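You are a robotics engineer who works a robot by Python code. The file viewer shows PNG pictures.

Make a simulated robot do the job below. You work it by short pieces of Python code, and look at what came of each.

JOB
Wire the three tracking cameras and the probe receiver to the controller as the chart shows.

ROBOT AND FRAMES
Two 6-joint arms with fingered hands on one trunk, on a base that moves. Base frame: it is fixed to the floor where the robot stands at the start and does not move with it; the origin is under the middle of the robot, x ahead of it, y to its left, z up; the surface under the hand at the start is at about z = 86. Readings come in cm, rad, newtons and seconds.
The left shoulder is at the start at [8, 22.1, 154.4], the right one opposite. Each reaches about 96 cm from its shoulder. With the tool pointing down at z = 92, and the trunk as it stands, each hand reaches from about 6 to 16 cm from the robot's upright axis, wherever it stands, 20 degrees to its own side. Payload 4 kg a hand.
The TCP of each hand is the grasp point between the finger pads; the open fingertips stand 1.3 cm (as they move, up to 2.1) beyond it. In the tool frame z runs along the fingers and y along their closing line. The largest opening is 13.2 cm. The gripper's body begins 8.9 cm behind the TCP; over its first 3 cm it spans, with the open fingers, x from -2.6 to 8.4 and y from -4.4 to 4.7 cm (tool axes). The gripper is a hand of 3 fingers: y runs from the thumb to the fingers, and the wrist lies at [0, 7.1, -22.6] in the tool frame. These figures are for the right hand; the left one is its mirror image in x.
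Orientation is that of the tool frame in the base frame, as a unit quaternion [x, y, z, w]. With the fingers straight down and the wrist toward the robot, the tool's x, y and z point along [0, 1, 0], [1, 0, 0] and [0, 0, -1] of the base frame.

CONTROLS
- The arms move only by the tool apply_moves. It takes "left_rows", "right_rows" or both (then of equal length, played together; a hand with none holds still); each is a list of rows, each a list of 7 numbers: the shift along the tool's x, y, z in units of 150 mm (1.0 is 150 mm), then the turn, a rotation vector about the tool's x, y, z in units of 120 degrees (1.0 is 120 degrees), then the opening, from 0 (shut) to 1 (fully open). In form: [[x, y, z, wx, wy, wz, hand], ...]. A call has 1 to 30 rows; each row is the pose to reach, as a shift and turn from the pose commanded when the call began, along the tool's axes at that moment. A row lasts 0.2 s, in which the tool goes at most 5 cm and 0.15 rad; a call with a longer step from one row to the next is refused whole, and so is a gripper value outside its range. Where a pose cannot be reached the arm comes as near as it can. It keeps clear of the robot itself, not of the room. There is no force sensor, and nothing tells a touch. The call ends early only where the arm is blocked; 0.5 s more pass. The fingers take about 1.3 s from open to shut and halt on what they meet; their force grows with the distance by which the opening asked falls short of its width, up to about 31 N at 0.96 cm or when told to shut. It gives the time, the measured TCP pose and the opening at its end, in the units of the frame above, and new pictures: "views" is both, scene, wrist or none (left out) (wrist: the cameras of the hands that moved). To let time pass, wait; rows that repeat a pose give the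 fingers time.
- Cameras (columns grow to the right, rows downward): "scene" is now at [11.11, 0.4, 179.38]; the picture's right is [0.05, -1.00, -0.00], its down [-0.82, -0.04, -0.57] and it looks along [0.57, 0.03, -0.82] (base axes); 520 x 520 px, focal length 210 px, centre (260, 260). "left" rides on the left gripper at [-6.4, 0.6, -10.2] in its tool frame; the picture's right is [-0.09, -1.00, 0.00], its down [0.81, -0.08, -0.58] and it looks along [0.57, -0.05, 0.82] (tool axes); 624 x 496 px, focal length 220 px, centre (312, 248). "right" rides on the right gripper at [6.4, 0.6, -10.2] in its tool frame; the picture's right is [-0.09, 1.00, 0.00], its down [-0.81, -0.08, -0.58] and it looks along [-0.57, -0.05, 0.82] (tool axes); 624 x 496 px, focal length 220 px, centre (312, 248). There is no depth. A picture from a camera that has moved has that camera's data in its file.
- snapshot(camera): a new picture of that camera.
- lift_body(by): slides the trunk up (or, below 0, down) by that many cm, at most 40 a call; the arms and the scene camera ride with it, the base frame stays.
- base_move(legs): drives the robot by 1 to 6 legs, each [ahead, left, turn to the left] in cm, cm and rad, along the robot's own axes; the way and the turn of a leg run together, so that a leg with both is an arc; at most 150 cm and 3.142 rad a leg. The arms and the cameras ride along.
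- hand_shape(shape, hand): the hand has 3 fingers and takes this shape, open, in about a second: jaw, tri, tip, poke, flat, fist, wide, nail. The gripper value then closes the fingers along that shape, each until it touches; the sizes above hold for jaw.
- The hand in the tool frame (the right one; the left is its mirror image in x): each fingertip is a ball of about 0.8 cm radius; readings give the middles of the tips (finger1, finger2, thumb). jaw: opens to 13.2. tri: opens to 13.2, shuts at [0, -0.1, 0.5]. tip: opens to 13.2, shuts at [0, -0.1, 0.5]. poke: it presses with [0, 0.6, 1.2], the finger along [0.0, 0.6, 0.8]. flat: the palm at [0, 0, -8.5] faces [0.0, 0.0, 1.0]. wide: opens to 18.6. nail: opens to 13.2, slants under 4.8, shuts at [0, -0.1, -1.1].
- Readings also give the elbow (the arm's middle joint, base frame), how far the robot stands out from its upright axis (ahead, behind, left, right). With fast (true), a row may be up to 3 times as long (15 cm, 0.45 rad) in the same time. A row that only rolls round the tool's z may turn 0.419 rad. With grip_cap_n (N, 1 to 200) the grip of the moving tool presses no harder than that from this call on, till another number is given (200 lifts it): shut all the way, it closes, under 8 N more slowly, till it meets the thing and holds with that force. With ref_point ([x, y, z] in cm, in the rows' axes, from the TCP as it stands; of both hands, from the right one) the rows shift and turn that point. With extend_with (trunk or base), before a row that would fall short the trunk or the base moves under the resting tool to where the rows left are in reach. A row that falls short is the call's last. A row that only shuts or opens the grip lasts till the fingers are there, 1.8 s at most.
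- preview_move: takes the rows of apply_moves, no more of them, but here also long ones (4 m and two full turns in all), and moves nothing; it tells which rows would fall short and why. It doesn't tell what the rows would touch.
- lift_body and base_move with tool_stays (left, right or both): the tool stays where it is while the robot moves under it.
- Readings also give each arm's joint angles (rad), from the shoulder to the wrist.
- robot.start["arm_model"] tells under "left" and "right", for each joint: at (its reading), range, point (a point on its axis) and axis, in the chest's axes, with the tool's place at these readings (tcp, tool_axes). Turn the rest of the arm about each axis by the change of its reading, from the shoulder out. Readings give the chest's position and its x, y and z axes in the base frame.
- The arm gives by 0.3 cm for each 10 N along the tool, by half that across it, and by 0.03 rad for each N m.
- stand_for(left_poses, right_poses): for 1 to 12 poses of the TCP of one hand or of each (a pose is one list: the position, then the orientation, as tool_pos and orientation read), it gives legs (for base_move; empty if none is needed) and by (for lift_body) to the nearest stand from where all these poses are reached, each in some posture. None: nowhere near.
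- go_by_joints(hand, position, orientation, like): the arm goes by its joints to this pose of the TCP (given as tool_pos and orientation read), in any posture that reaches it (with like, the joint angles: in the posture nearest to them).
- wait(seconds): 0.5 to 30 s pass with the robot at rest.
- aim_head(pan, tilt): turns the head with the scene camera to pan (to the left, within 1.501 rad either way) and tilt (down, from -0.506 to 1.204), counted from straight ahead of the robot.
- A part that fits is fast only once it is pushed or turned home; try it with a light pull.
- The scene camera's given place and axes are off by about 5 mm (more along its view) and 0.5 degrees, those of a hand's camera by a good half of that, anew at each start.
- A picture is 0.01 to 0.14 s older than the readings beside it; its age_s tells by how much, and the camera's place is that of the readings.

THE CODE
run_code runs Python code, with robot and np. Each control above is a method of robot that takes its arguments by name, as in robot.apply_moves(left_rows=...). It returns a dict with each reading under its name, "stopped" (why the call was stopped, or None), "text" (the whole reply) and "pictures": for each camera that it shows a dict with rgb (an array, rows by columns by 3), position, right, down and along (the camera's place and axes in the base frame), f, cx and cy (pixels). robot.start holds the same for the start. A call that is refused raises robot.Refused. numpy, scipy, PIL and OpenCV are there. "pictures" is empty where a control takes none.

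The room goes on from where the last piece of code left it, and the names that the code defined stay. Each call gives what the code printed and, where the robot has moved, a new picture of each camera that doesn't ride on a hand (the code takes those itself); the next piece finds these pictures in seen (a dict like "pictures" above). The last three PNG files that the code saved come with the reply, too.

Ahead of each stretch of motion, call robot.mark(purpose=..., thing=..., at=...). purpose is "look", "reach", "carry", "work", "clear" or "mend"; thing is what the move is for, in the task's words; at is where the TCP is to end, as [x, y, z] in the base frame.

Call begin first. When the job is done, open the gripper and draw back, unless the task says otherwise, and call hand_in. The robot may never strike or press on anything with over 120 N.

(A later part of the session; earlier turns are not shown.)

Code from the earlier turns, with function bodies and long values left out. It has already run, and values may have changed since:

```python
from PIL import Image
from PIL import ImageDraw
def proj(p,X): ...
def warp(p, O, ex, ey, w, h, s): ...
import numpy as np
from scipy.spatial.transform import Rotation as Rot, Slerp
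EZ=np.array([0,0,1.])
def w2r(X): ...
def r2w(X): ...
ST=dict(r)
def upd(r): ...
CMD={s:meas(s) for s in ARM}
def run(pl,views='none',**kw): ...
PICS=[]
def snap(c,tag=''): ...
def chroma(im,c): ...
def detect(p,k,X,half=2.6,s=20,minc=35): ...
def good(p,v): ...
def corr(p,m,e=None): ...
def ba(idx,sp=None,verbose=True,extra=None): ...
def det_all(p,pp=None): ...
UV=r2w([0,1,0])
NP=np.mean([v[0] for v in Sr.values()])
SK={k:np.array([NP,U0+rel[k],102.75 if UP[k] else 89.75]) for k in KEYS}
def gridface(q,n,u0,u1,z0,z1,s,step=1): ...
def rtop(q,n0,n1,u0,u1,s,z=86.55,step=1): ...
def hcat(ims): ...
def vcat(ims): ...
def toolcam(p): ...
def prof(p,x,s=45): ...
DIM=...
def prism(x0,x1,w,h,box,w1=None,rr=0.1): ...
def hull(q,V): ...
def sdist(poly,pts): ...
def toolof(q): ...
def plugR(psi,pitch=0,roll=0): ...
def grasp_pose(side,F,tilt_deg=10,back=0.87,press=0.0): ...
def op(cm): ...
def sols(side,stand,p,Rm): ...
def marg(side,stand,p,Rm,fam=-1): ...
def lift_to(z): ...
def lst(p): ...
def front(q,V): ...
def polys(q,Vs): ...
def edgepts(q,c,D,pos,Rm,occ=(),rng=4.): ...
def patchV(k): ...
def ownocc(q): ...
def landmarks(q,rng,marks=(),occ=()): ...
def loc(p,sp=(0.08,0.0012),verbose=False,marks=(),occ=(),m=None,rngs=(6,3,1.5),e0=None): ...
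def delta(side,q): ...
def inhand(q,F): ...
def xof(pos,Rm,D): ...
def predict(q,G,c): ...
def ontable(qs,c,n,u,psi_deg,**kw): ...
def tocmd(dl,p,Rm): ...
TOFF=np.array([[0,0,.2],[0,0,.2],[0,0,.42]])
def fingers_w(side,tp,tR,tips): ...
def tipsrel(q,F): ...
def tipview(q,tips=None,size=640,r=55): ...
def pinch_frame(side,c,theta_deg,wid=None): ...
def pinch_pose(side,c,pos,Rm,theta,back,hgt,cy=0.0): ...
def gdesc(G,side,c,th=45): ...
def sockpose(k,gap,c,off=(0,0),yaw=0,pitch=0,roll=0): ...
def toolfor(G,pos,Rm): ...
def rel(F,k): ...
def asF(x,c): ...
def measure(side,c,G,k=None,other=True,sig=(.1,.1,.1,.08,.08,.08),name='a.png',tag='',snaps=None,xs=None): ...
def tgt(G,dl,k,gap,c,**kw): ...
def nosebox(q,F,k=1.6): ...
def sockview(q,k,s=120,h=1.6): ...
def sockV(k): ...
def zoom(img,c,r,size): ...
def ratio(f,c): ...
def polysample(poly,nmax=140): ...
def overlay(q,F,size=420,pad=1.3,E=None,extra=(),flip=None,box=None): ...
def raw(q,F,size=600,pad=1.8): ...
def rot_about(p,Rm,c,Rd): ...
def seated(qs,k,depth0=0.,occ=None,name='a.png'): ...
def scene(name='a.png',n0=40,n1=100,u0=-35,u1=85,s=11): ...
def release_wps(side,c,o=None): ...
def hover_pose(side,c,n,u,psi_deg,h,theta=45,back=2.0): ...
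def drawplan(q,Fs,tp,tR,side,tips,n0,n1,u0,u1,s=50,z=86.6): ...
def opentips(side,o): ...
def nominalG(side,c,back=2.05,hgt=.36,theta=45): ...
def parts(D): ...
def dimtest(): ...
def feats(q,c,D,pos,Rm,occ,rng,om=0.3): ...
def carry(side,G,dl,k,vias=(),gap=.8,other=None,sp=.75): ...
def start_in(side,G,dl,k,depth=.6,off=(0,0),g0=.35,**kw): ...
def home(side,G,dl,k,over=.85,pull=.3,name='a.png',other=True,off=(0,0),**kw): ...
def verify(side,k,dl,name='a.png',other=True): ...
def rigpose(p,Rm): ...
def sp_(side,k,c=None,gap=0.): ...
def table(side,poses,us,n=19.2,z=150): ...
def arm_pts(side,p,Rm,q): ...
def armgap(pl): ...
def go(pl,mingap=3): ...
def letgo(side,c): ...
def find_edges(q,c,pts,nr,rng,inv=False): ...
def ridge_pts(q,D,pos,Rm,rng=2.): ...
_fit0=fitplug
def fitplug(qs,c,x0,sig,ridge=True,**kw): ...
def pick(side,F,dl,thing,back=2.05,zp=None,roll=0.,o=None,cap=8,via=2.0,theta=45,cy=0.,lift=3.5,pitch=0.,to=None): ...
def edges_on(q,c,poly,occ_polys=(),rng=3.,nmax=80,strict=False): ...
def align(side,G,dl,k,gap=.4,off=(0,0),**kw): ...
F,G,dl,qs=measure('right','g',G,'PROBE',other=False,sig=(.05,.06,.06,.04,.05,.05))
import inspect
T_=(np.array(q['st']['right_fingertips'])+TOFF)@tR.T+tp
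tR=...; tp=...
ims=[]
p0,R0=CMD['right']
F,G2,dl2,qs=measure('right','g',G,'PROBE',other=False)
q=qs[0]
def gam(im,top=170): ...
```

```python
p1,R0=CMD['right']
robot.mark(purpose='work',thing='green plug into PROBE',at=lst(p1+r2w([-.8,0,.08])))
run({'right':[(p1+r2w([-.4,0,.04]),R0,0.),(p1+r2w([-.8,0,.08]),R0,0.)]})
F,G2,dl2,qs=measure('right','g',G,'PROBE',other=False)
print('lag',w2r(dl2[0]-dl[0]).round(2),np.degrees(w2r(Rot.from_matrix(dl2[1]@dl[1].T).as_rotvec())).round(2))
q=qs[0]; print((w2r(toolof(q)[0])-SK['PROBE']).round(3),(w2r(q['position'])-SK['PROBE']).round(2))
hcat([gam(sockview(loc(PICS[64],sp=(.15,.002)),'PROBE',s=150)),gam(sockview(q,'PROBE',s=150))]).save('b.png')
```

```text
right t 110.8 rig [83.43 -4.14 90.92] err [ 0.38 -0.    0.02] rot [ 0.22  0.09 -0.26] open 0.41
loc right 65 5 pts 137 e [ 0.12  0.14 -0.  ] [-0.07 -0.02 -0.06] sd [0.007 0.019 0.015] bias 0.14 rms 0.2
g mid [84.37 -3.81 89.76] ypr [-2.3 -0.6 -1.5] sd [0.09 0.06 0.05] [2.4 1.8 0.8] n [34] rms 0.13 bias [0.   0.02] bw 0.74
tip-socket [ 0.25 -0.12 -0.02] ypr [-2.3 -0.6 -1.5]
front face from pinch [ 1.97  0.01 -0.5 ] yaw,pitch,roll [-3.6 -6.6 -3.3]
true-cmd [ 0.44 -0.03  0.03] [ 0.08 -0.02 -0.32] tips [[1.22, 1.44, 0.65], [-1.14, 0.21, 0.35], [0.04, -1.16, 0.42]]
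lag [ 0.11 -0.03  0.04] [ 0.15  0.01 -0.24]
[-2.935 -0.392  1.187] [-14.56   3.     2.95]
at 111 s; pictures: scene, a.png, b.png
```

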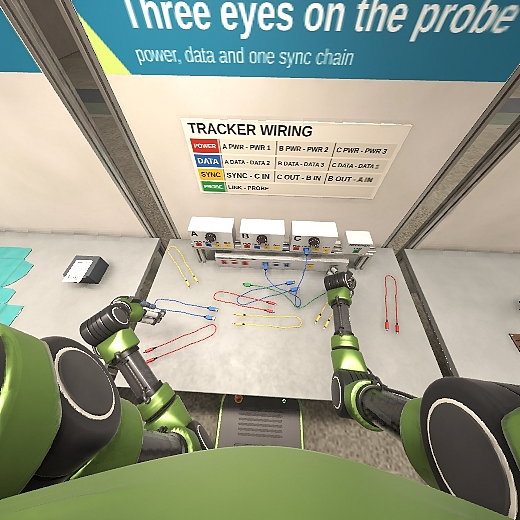

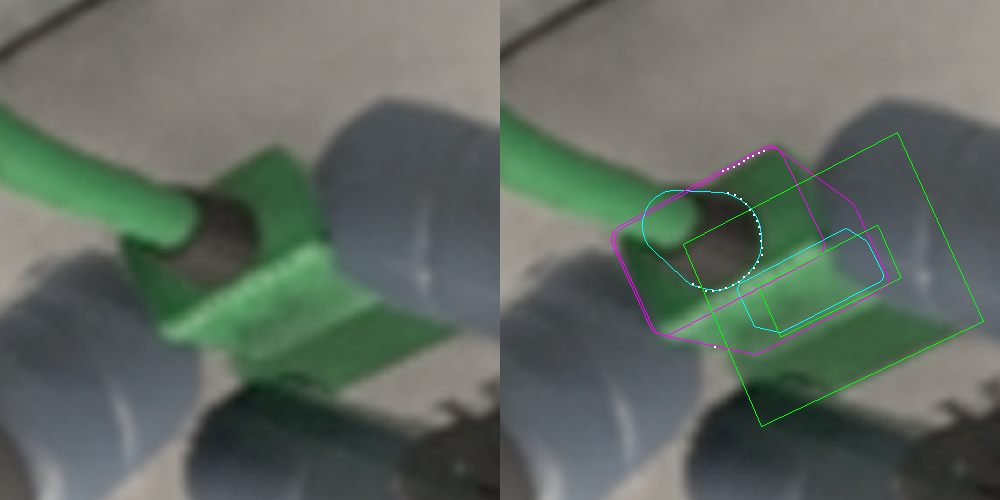

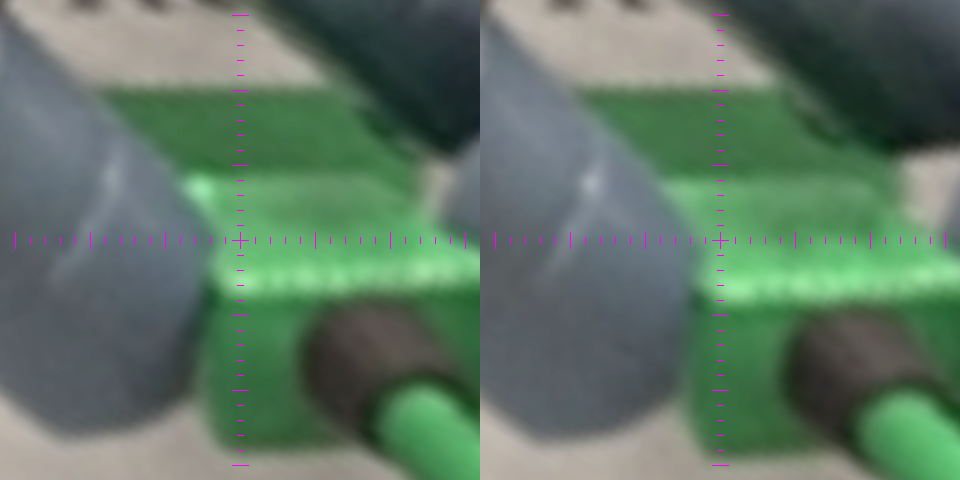

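```python
for d0 in (0,.3,.6):
    Fs=seated(qs,'PROBE',depth0=d0,name='a.png' if d0==0 else 'b.png')
    print(tipsrel(qs[0],Fs).round(2).tolist())
pl_=snap('left'); ql=loc(pl_,sp=(.15,.002),verbose=True); ps=snap('scene'); qsn=loc(ps,sp=(.1,.001),rngs=(2,1.5))
ims=[]
for q_ in (ql,qsn):
    c_=proj(q_,r2w(SK['PROBE']+[-1.5,0,0])[None])[0]; print(c_)
    im=zoom(q_['rgb'],c_,16,640); d=ImageDraw.Draw(im)
    for g,col in ((0,(255,0,255)),(.6,(0,255,255))):
        V=parts(DIM['g'])['body']@plugR(0).T+r2w(SK['PROBE']+[-g,0,0]); h=[tuple(x) for x in (hull(q_,V)-c_)*20+320]; d.line(h+h[:1],fill=col)
    ims.append(im)
hcat(ims).save('c.png')
```

```text
g mid [84.5  -3.77 89.74] ypr [ 0.2  0.1 -1.2] sd [0.1  0.03 0.03] [1.1 1.1 0.6] n [33] rms 0.13 bias [0.   0.01] bw 0.75
PROBE body front to panel: gap 0.54 +- 0.10
[[-2.04, 1.42, 0.3], [-1.26, -0.72, 1.71], [-2.08, -1.43, 0.23]]
g mid [84.46 -3.78 89.75] ypr [-0.2  0.2 -1.3] sd [0.1  0.03 0.02] [1.1 1.  0.6] n [34] rms 0.15 bias [0.   0.02] bw 0.75
PROBE body front to panel: gap 0.57 +- 0.10
[[-2.02, 1.42, 0.29], [-1.22, -0.72, 1.7], [-2.04, -1.44, 0.22]]
g mid [84.45 -3.77 89.76] ypr [-0.3  0.1 -1.3] sd [0.1  0.02 0.02] [1.1 1.  0.6] n [34] rms 0.14 bias [0.   0.01] bw 0.75
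PROBE body front to panel: gap 0.59 +- 0.10
[[-2.0, 1.42, 0.29], [-1.21, -0.72, 1.69], [-2.02, -1.44, 0.22]]
loc left 66 12 pts 279 e [ 0.06 -0.04 -0.11] [-0.02  0.07  0.07] sd [0.069 0.029 0.056] bias 0.04 rms 0.14
[172.743 298.539]
[333.248 270.124]
at 111 s; pictures: a.png, b.png, c.png
```

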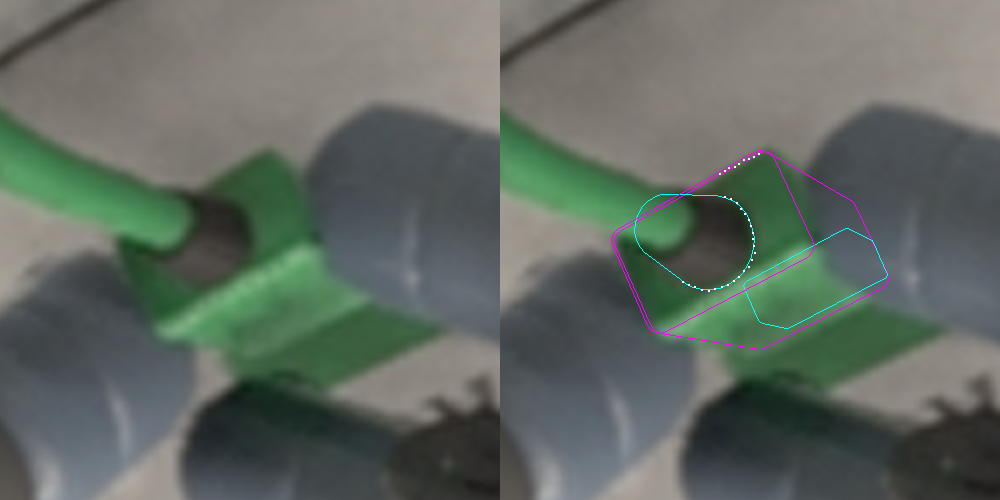

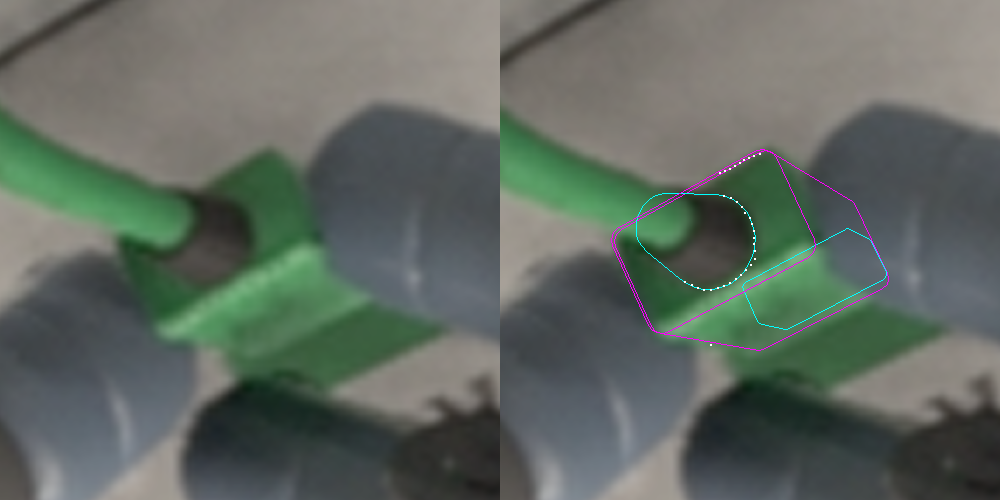

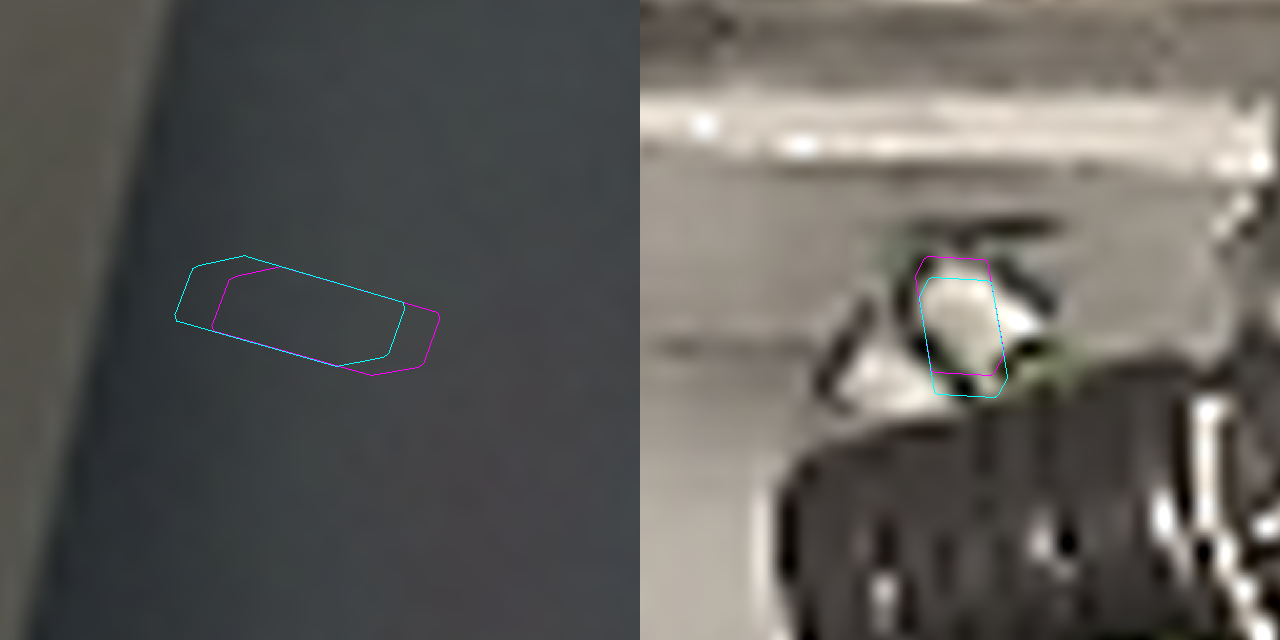

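```python
p1,R0=CMD['right']
robot.mark(purpose='work',thing='green plug into PROBE',at=lst(p1+r2w([1.0,0,0])))
run({'right':[(p1+r2w([d,.03*d,0]),R0,0.) for d in (.35,.7,1.05,1.35,1.35)]})
q=loc(snap('right'),sp=(.15,.002)); d_=delta('right',q); print('lag',w2r(d_[0]-dl[0]).round(2),q['st']['right_fingertips'])
print((w2r(toolof(q)[0])-SK['PROBE']).round(3),(w2r(q['position'])-SK['PROBE']).round(2))
Fs=seated([q],'PROBE',depth0=.3); print(tipsrel(q,Fs).round(2).tolist())
hcat([gam(sockview(loc(PICS[65],sp=(.15,.002)),'PROBE',s=150)),gam(sockview(q,'PROBE',s=150))]).save('b.png')
```

```text
right t 112.3 rig [84.03 -4.15 90.84] err [-0.37 -0.05 -0.06] rot [ 0.26  0.51 -0.28] open 0.46
lag [-0.74 -0.08 -0.13] [[1.18, 1.25, 0.48], [-1.16, -0.15, 0.06], [-0.05, -1.16, 0.4]]
[-2.43  -0.399  1.018] [-14.03   3.     2.87]
g mid [84.25 -3.78 89.75] ypr [ 0.5  0.2 -0.6] sd [0.09 0.03 0.03] [1.1 1.1 0.6] n [34] rms 0.17 bias [ 0. -0.] bw 0.74
PROBE body front to panel: gap 0.78 +- 0.09
[[-1.45, 1.23, 0.18], [-0.82, -1.04, 1.61], [-1.31, -1.47, 0.14]]
at 112 s; pictures: scene, a.png, b.png
```

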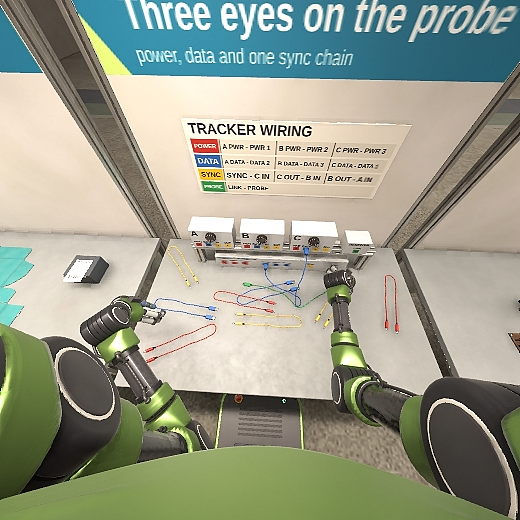

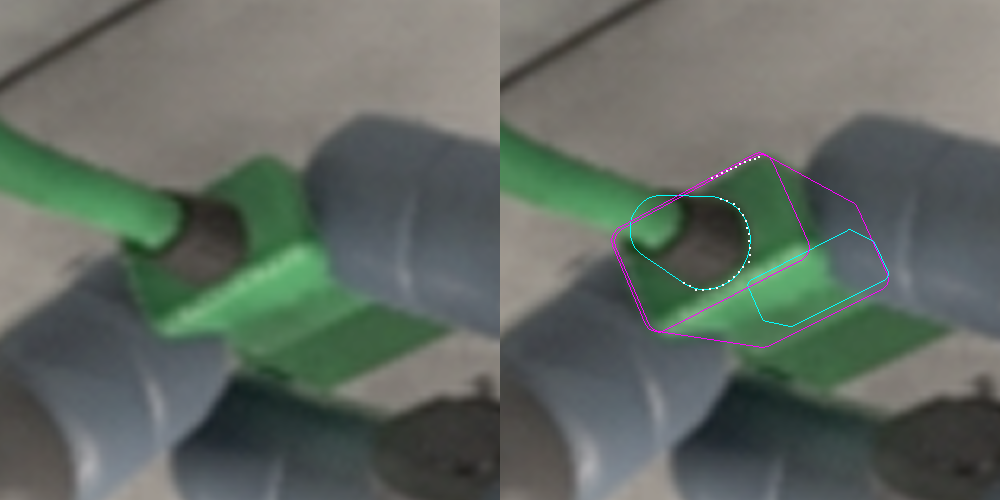

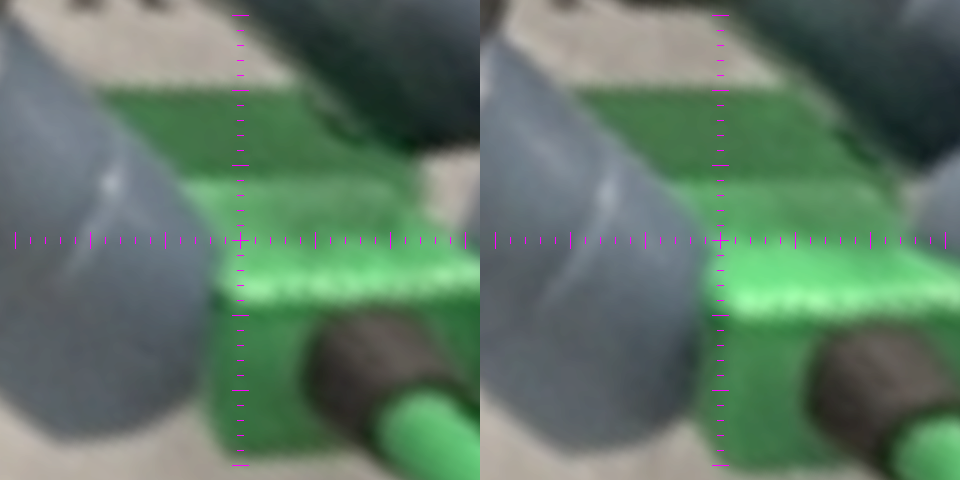

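```python
for i in range(30,len(PICS)):
    p=PICS[i]; print(i,p['cam'],p['tag'],p['st']['time_s'],w2r(p['position']).round(1))
```

```text
30 right  42.8 [72.7 32.1 94.3]
31 left  42.8 [ 73.9  55.  101.3]
32 right  44.2 [73.4 31.4 94.4]
33 left  44.2 [ 73.9  55.  101.3]
34 right pull 45.9 [73.1 31.3 94.2]
35 left pull 45.9 [ 73.9  55.  101.3]
36 scene  45.9 [ 29.9  27.8 174.8]
37 right look 51.6 [58.   7.7 99.6]
38 left  51.6 [ 73.8  55.  101.3]
39 scene  51.6 [ 29.6  27.7 174.8]
40 right drag 56.1 [56.6  9.5 91.1]
41 right drag2 60.3 [57.5 10.8 93.3]
42 right  64.0 [57.9 15.1 94.5]
43 right  66.9 [ 70.3  13.  107.1]
44 left  66.9 [ 73.8  55.  101.3]
45 right  69.2 [ 71.9  13.6 107.4]
46 left  69.2 [ 73.7  55.  101.3]
47 right seat 71.7 [ 72.7  13.6 107.2]
48 left seat 71.7 [ 73.8  55.  101.3]
49 scene  71.7 [ 29.8  27.7 174.8]
50 right hover 78.2 [73.8 41.2 94.5]
51 right  82.1 [73.6 40.6 94.4]
52 scene  87.9 [ 29.5  27.7 174.8]
53 right  87.9 [ 51.2  -0.2 100.7]
54 right hover 91.8 [68.6 35.6 95.6]
55 right  96.5 [67.5 35.2 93.9]
56 scene  102.7 [ 29.5  27.7 174.8]
57 right  102.7 [50.9  0.3 98.9]
58 right  105.3 [71.6 -0.8 93.5]
59 scene  105.3 [ 29.6  27.7 174.8]
60 right  106.5 [71.6 -0.9 93. ]
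61 right  108.1 [72.2 -1.2 93. ]
62 right  109.1 [72.2 -1.  92.9]
63 right  109.1 [72.2 -1.  92.9]
64 right  109.7 [72.3 -1.  92.8]
65 right  110.8 [72.1 -1.  92.8]
66 left  110.8 [ 47.3  71.2 109.4]
67 scene  110.8 [ 29.7  27.7 174.8]
68 right  112.3 [72.7 -1.  92.8]
at 112 s; pictures: none, as the robot has not moved
```

```python
ims=[]
def zz(i,X,r,size=400,g=.7):
    q=loc(PICS[i],sp=(.15,.002)); c_=proj(q,r2w(X)[None])[0]; im=zoom((255*(q['rgb']/255.)**g).astype(np.uint8),c_,r,size); ImageDraw.Draw(im).text((4,4),str(i),fill=(255,0,255)); return im
for i in (31,38,46): ims.append(zz(i,np.array([77.,35,86.3]),30))
for i in (50,54,55): 
    ims.append(zoom((255*(PICS[i]['rgb']/255.)**.7).astype(np.uint8),np.array([314,228.]),90,400))
vcat([hcat(ims[:3]),hcat(ims[3:])]).save('a.png')
ims=[]
for i in (43,45,47,57,58):
    q=loc(PICS[i],sp=(.15,.002))
    for k in ('LINK','PROBE'):
        im=Image.fromarray(warp(q,r2w(SK[k]+[0,1.5,1.5]),-UV,-EZ,3,3,80)); ims.append(gam(im))
vcat([hcat(ims[0::2]),hcat(ims[1::2])]).save('b.png')
```

```text
at 112 s; pictures: a.png, b.png
```

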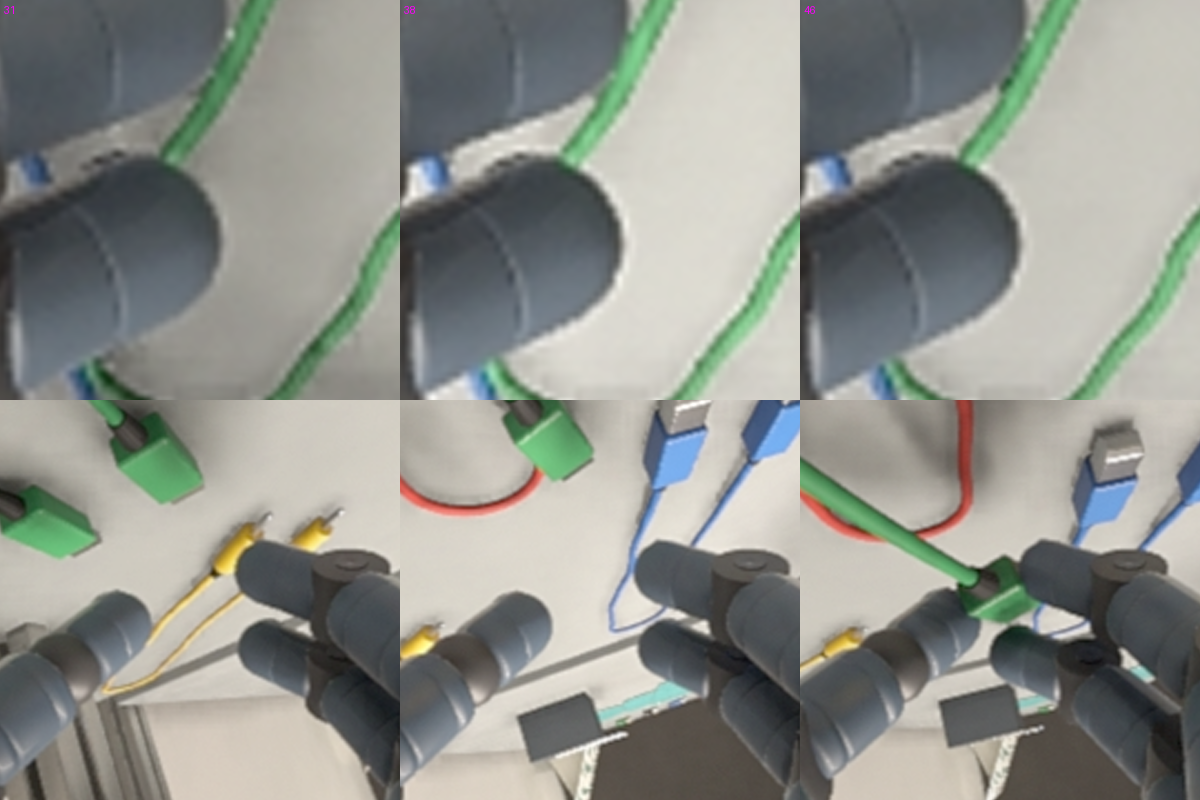

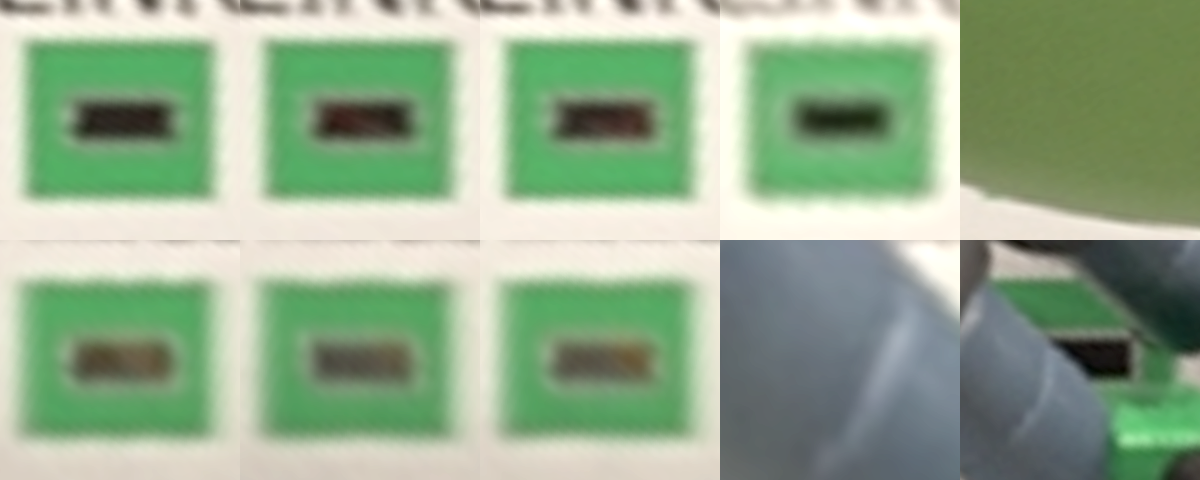

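```python
p1,R0=CMD['right']; Q68=q
G68=inhand(q,dict(pos=r2w(SK['PROBE']+[-.9,.05,.11]),R=plugR(0,np.radians(2.6),np.radians(-.6))))
print(gdesc(G68,'right','g'))
robot.mark(purpose='mend',thing='green plug into PROBE',at=lst(p1+r2w([-1.35,0,-.22])))
run({'right':[(p1+r2w(d),R0,0.) for d in ([-.55,0,0],[-1.1,0,-.03],[-1.35,-.02,-.22])]})
F,G2,dl2,qs=measure('right','g',G68,'PROBE',other=False)
q=qs[0]; print((w2r(toolof(q)[0])-SK['PROBE']).round(3),(w2r(q['position'])-SK['PROBE']).round(2)); print(tipsrel(q,F).round(2).tolist())
hcat([gam(sockview(Q68,'PROBE',s=150,h=2)),gam(sockview(q,'PROBE',s=150,h=2))]).save('b.png')
```

```text
('front face from pinch', array([ 2.63,  0.41, -0.07]), 'yaw,pitch,roll', array([ 0.2,  0.7, -1. ]))
right t 113.5 rig [83.58 -3.99 90.65] err [ 0.53  0.13 -0.03] rot [ 0.1  -0.1  -0.32] open 0.44
loc right 69 4 pts 120 e [ 0.11  0.1  -0.04] [-0.16 -0.04 -0.02] sd [0.008 0.02  0.017] bias 0.12 rms 0.19
g mid [84.96 -3.59 89.63] ypr [8.  6.3 0. ] sd [0.09 0.07 0.06] [2.8 2.2 1. ] n [34] rms 0.2 bias [0.   0.22] bw 0.79
tip-socket [0.8  0.5  0.14] ypr [8.  6.3 0. ]
front face from pinch [ 2.43  0.37 -0.31] yaw,pitch,roll [ 6.8  0.  -0.7]
true-cmd [0.57 0.03 0.05] [ 0.09 -0.09 -0.24] tips [[1.2, 1.41, 0.59], [-1.15, -0.02, 0.19], [0.0, -1.01, 0.37]]
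[-2.796 -0.309  0.979] [-14.43   3.07   2.72]
[[-2.2, 1.42, 0.3], [-1.71, -0.93, 1.71], [-2.52, -1.26, 0.4]]
at 113 s; pictures: scene, a.png, b.png
```

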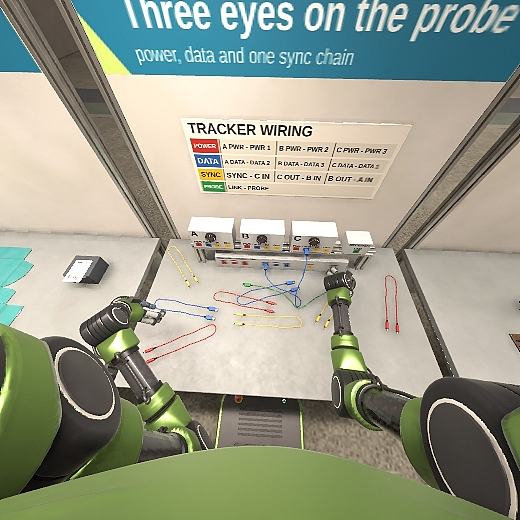

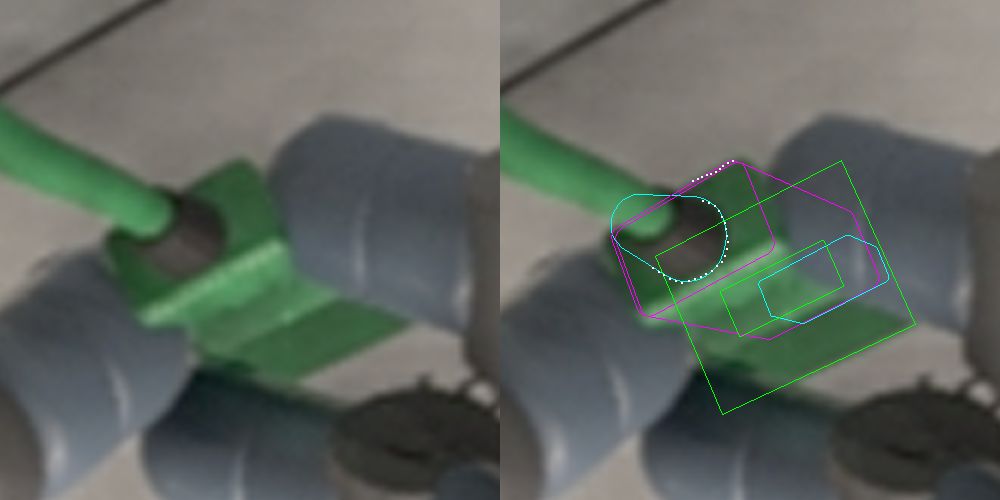

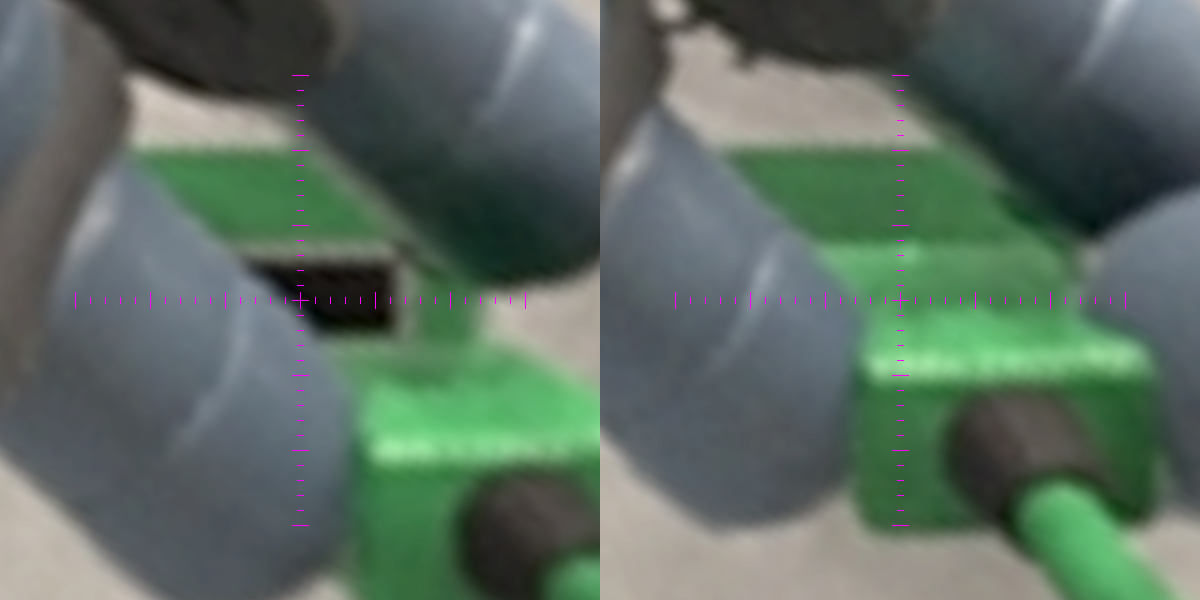

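```python
Q68=loc(PICS[68],sp=(.15,.002)); Q69=q
G69=inhand(Q69,dict(pos=r2w(SK['PROBE']+[-1.0,.07,.09]),R=plugR(np.radians(-3.3),np.radians(2.9),np.radians(-1))))
print(gdesc(G69,'right','g'))
p1,R0=CMD['right']
run({'right':[(p1+r2w(d),R0,0.) for d in ([-.3,0,-.02],[-.55,0,-.14])]})
F,G2,dl2,qs=measure('right','g',G69,'PROBE',other=False)
q=qs[0]; print((w2r(toolof(q)[0])-SK['PROBE']).round(3),(w2r(q['position'])-SK['PROBE']).round(2)); print(tipsrel(q,F).round(2).tolist())
hcat([gam(sockview(Q69,'PROBE',s=150,h=2)),gam(sockview(q,'PROBE',s=150,h=2))]).save('b.png')
```

```text
('front face from pinch', array([ 1.53,  0.09, -0.15]), 'yaw,pitch,roll', array([-4.5, -3.1, -2.9]))
right t 114.5 rig [82.81 -3.93 90.61] err [0.31 0.19 0.07] rot [ 0.12  0.1  -0.31] open 0.37
loc right 70 5 pts 138 e [ 0.18  0.1  -0.09] [-0.09 -0.06  0.02] sd [0.008 0.018 0.017] bias 0.11 rms 0.2
g mid [83.2  -3.57 89.55] ypr [ 0.9  0.6 -0.4] sd [0.09 0.05 0.02] [1.6 0.4 0.7] n [51] rms 0.19 bias [ 0. -0.] bw 0.72
tip-socket [-0.91  0.24 -0.18] ypr [ 0.9  0.6 -0.4]
front face from pinch [ 1.52  0.2  -0.26] yaw,pitch,roll [-0.4 -5.3 -1.8]
true-cmd [0.3  0.08 0.02] [ 0.06  0.13 -0.31] tips [[1.19, 1.28, 0.6], [-1.18, 0.33, 0.31], [0.02, -1.12, 0.49]]
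[-3.625 -0.268  0.816] [-15.24   3.12   2.6 ]
[[-1.49, 1.19, 0.1], [-0.63, -0.69, 1.62], [-1.42, -1.48, 0.06]]
at 115 s; pictures: scene, a.png, b.png
```

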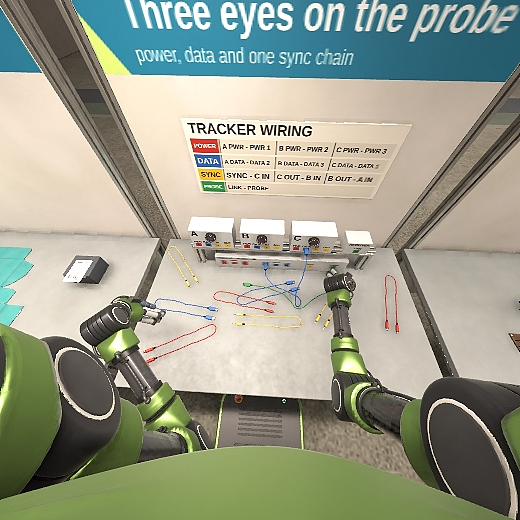

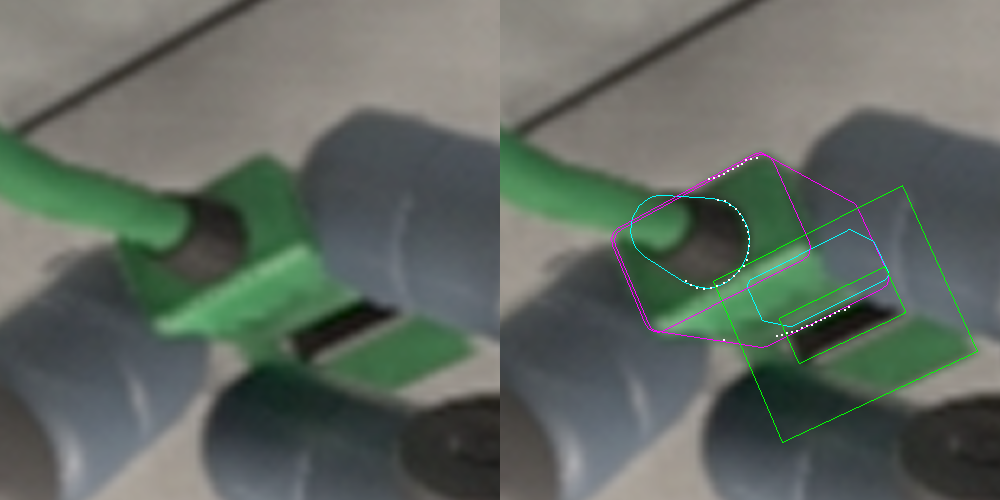

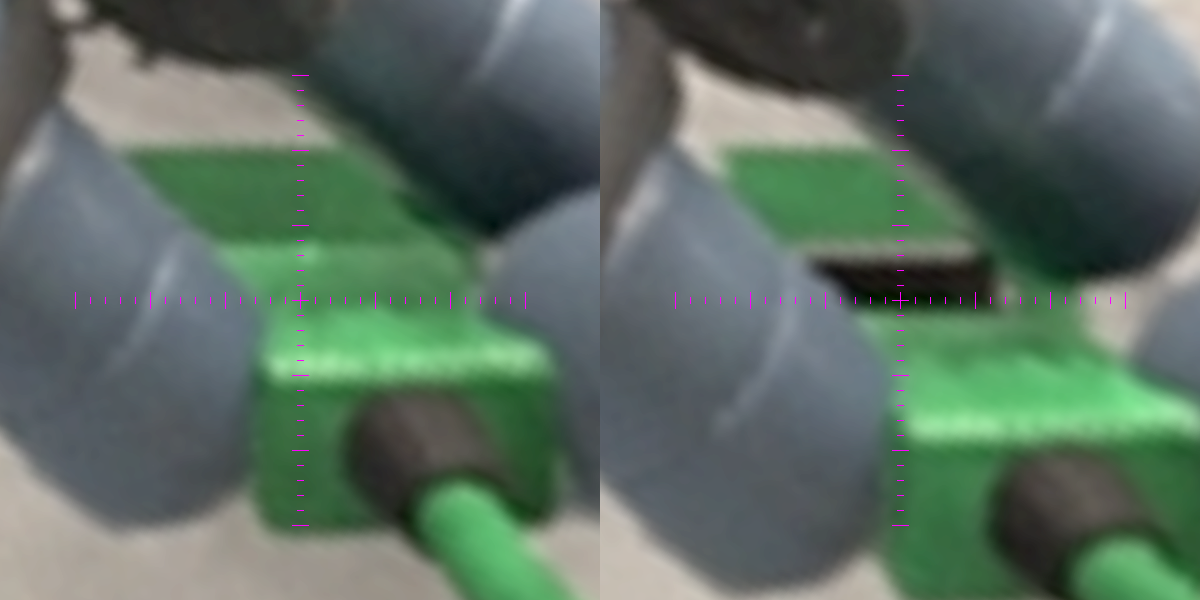

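```python
G=G2; dl=dl2
robot.mark(purpose='work',thing='green plug into PROBE',at=lst(tgt(G,dl,'PROBE',.85,'g',off=(-.04,.1))[0]))
align('right',G,dl,'PROBE',gap=.85,off=(-.04,.1))
F,G2,dl2,qs=measure('right','g',G,'PROBE',other=False)
q=qs[0]; print((w2r(toolof(q)[0])-SK['PROBE']).round(3),(w2r(q['position'])-SK['PROBE']).round(2)); print(tipsrel(q,F).round(2).tolist())
hcat([gam(sockview(loc(PICS[60],sp=(.15,.002)),'PROBE',s=150,h=2)),gam(sockview(q,'PROBE',s=150,h=2))]).save('b.png')
for i in (50,54):
    q_=loc(PICS[i],sp=(.15,.002)); 
    rtop(q_,63,83,25,55,35,z=86.75).save('c.png') if i==50 else None
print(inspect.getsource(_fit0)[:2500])
```

```text
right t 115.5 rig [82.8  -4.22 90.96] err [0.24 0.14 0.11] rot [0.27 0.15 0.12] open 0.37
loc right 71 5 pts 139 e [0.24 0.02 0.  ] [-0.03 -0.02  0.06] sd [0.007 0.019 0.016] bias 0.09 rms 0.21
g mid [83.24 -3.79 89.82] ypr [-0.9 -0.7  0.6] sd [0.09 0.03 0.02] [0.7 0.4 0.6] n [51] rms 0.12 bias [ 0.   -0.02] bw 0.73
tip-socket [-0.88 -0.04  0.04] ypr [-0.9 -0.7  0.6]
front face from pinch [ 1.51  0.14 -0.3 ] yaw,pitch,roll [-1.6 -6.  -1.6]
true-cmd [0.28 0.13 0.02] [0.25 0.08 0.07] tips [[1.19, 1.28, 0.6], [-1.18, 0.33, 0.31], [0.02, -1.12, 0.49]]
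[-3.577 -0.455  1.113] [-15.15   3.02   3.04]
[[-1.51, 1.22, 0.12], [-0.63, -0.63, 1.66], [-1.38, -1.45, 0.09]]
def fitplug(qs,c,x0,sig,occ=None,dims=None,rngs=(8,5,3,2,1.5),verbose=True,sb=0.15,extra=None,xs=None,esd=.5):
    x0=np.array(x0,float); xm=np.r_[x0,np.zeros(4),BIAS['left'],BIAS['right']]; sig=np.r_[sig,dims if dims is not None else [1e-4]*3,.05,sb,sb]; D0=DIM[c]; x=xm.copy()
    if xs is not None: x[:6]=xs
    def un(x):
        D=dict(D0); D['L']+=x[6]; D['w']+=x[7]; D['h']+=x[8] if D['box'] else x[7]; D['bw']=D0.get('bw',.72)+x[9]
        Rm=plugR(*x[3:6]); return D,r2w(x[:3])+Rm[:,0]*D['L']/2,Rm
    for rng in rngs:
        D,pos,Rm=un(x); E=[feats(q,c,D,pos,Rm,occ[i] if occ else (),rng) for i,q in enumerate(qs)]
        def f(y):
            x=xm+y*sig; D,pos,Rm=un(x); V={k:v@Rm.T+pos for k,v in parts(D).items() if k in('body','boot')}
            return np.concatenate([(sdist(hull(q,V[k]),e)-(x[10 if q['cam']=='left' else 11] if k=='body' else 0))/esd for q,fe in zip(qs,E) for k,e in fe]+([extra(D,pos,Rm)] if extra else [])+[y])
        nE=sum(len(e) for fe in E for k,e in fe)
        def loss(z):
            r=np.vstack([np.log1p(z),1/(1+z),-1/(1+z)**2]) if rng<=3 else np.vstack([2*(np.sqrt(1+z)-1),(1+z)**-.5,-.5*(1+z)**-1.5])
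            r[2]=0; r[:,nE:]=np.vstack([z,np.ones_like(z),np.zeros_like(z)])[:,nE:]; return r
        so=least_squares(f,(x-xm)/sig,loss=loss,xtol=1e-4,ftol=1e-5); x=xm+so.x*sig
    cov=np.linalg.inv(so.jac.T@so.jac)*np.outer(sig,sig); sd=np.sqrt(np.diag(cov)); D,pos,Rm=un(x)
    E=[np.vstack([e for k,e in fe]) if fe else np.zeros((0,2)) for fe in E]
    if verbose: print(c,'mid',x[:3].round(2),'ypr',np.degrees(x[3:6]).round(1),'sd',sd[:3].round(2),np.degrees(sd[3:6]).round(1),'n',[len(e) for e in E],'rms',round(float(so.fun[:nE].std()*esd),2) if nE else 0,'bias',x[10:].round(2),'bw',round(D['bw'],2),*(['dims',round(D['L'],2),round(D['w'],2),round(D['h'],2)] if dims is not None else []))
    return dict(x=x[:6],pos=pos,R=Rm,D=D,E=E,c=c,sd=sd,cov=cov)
at 116 s; pictures: scene, a.png, b.png, c.png
```

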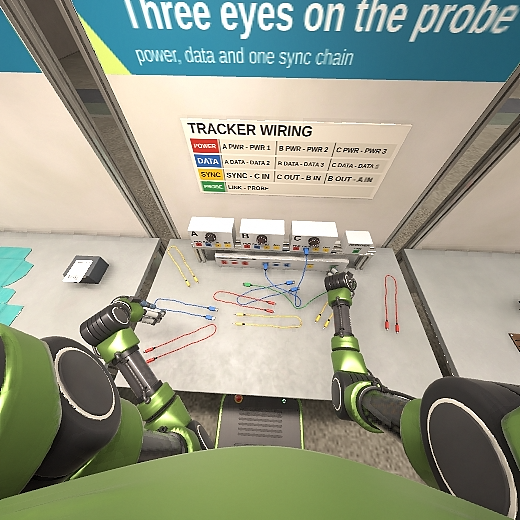

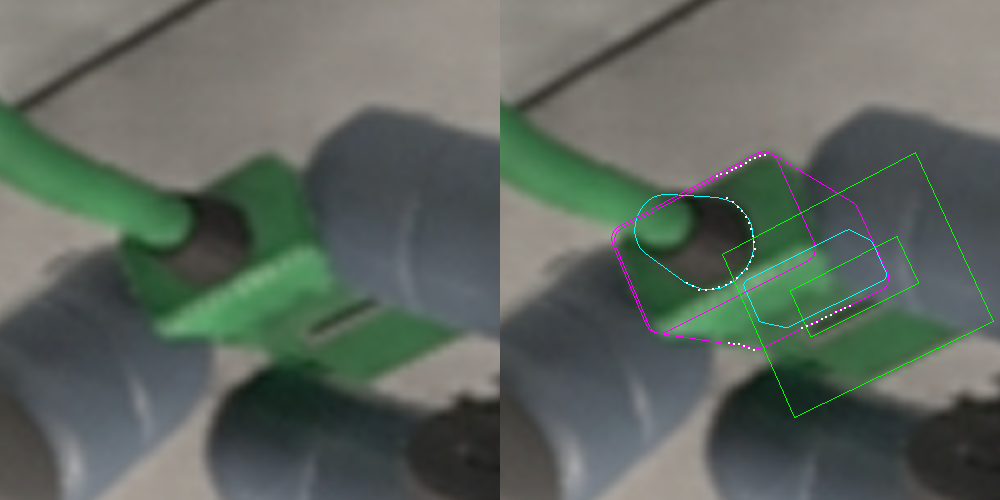

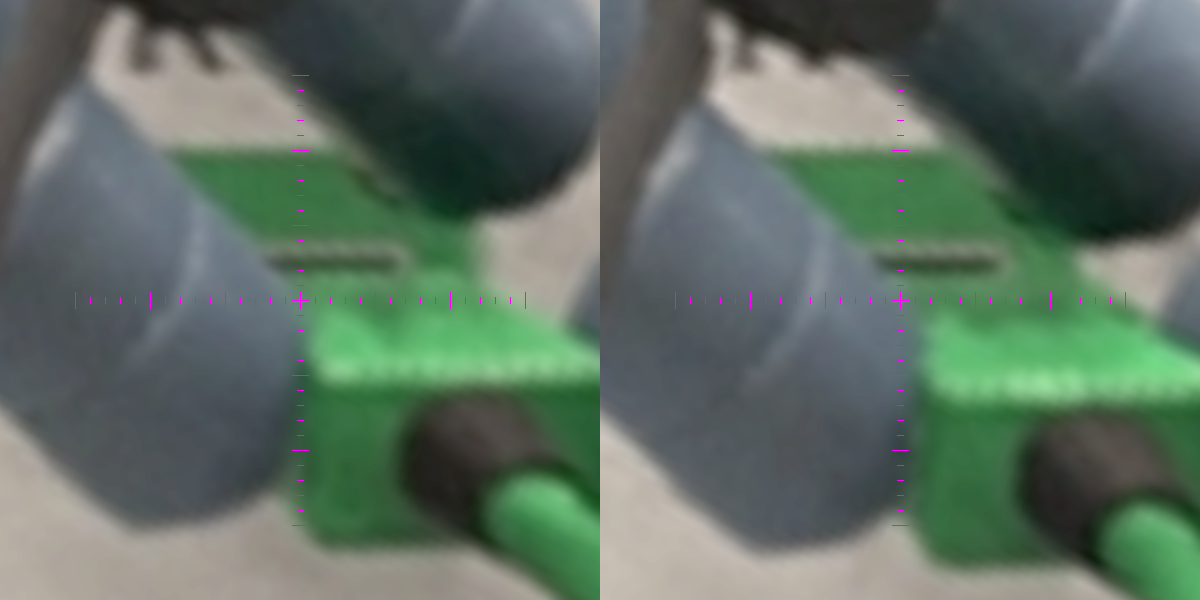

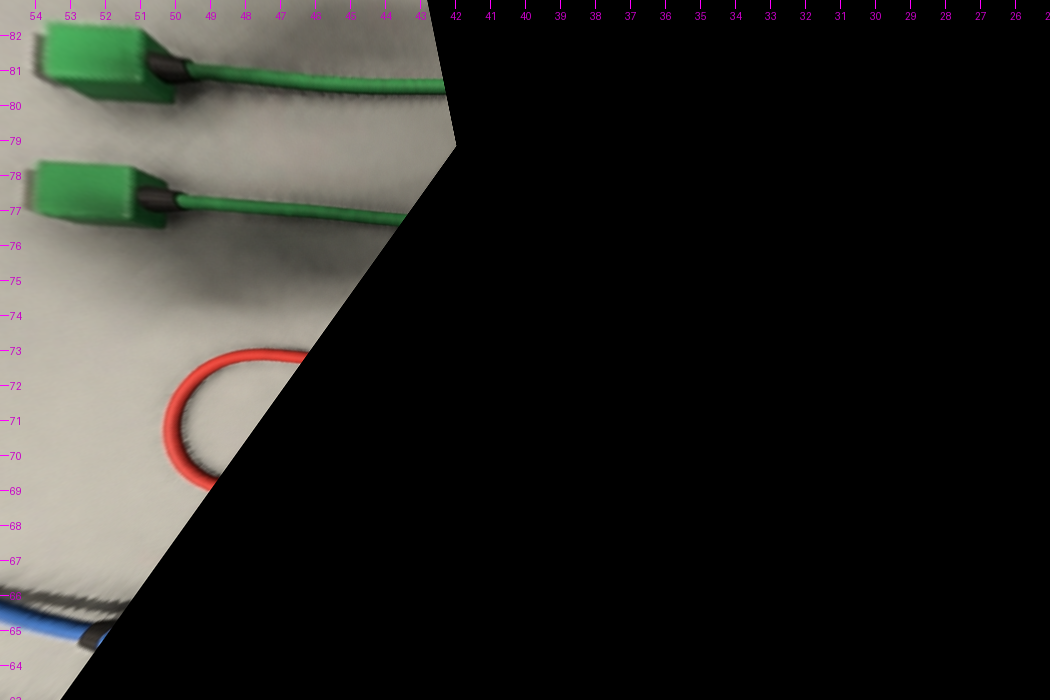

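```python
G=G2; dl=dl2
p1,R0=CMD['right']
robot.mark(purpose='work',thing='green plug into PROBE',at=lst(p1+r2w([1.4,0,0])))
run({'right':[(p1+r2w([d,0,.04]),R0,0.) for d in (.25,.5,.75,1.0,1.25,1.5,1.5)]})
q=loc(snap('right'),sp=(.15,.002)); d_=delta('right',q); print('lag',w2r(d_[0]-dl[0]).round(2),q['st']['right_fingertips'])
print((w2r(toolof(q)[0])-SK['PROBE']).round(3),(w2r(q['position'])-SK['PROBE']).round(2))
Fs=seated([q],'PROBE',depth0=.3); print(tipsrel(q,Fs).round(2).tolist())
hcat([gam(sockview(Q68,'PROBE',s=150,h=2)),gam(sockview(q,'PROBE',s=150,h=2))]).save('b.png')
```

```text
right t 117.3 rig [84.02 -4.32 90.96] err [-0.04  0.04  0.07] rot [0.28 0.4  0.17] open 0.37
lag [-0.29 -0.12 -0.  ] [[1.22, 1.15, 0.4], [-1.2, 0.0, 0.17], [-0.01, -0.74, 0.36]]
[-2.364 -0.571  1.149] [-13.92   2.91   3.12]
g mid [84.44 -3.84 89.82] ypr [ 4.  -5.9 -2.1] sd [0.09 0.03 0.02] [1.1 0.8 0.6] n [35] rms 0.19 bias [0.   0.02] bw 0.78
PROBE body front to panel: gap 0.60 +- 0.09
[[-1.64, 1.07, 0.24], [-1.04, -1.13, 1.68], [-1.49, -1.19, 0.29]]
at 117 s; pictures: scene, a.png, b.png
```

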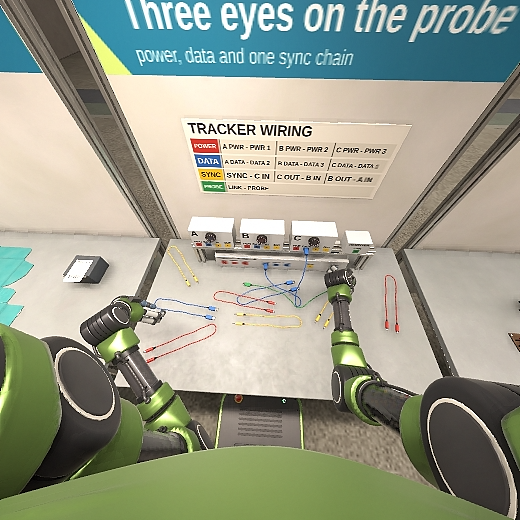

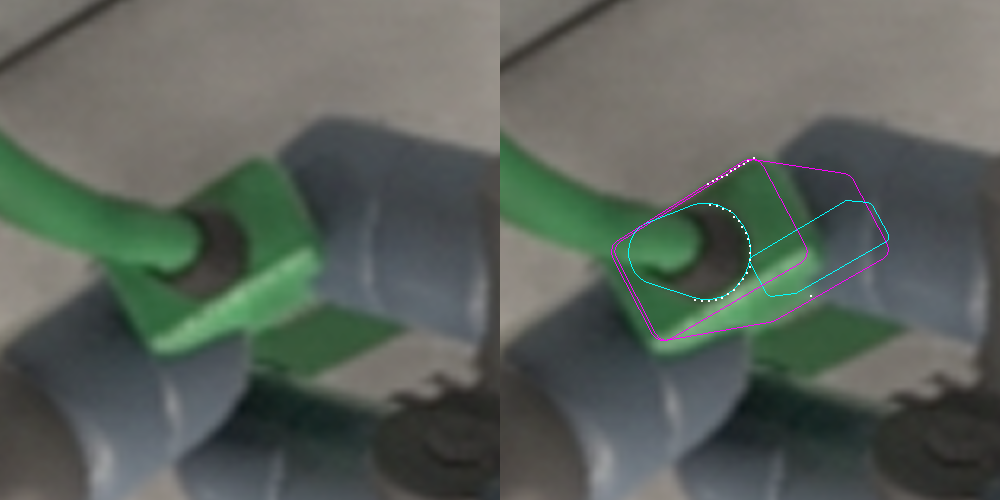

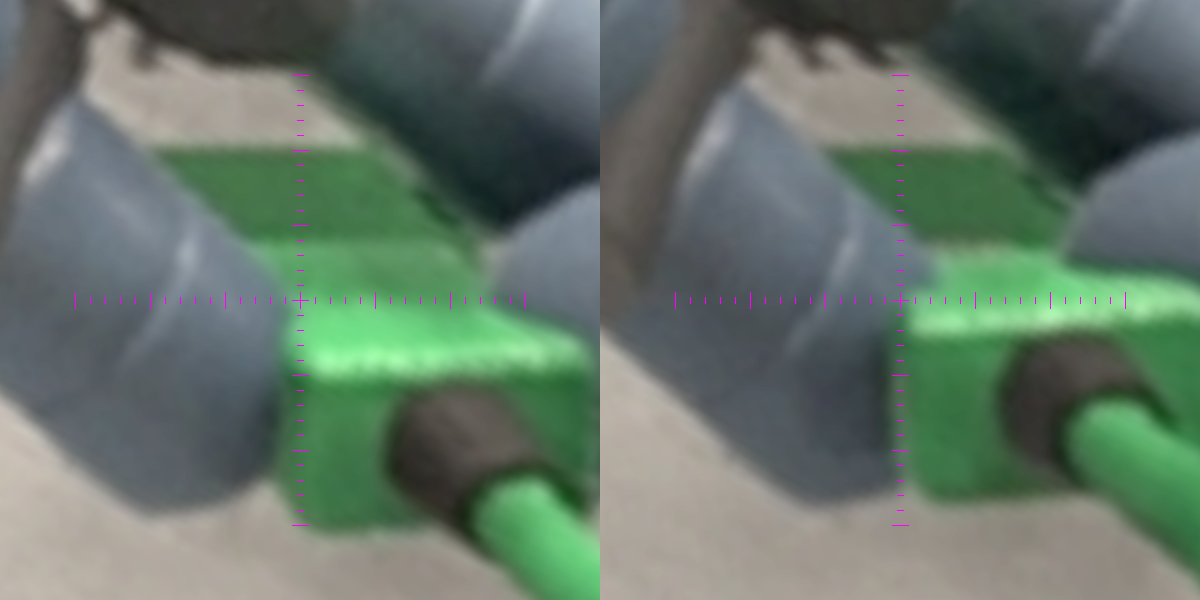

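```python
Q72=q
ims=[]
for q_ in (loc(PICS[71],sp=(.15,.002)),Q68,Q72):
    ims.append(zoom((255*(q_['rgb']/255.)**.7).astype(np.uint8),np.array([316,230.]),45,600))
hcat(ims).save('a.png')
hcat([tipview(q_,size=600,r=45) for q_ in (loc(PICS[71],sp=(.15,.002)),Q68,Q72)]).save('b.png')
print(TOFF)
ps=snap('scene'); qsn=loc(ps,sp=(.1,.001),rngs=(2,1.5)); c_=proj(qsn,r2w(SK['PROBE']+[-1.5,0,0])[None])[0]; zoom(qsn['rgb'],c_,20,640).save('c.png')
```

```text
[[0.   0.   0.2 ]
 [0.   0.   0.2 ]
 [0.   0.   0.42]]
at 117 s; pictures: a.png, b.png, c.png
```

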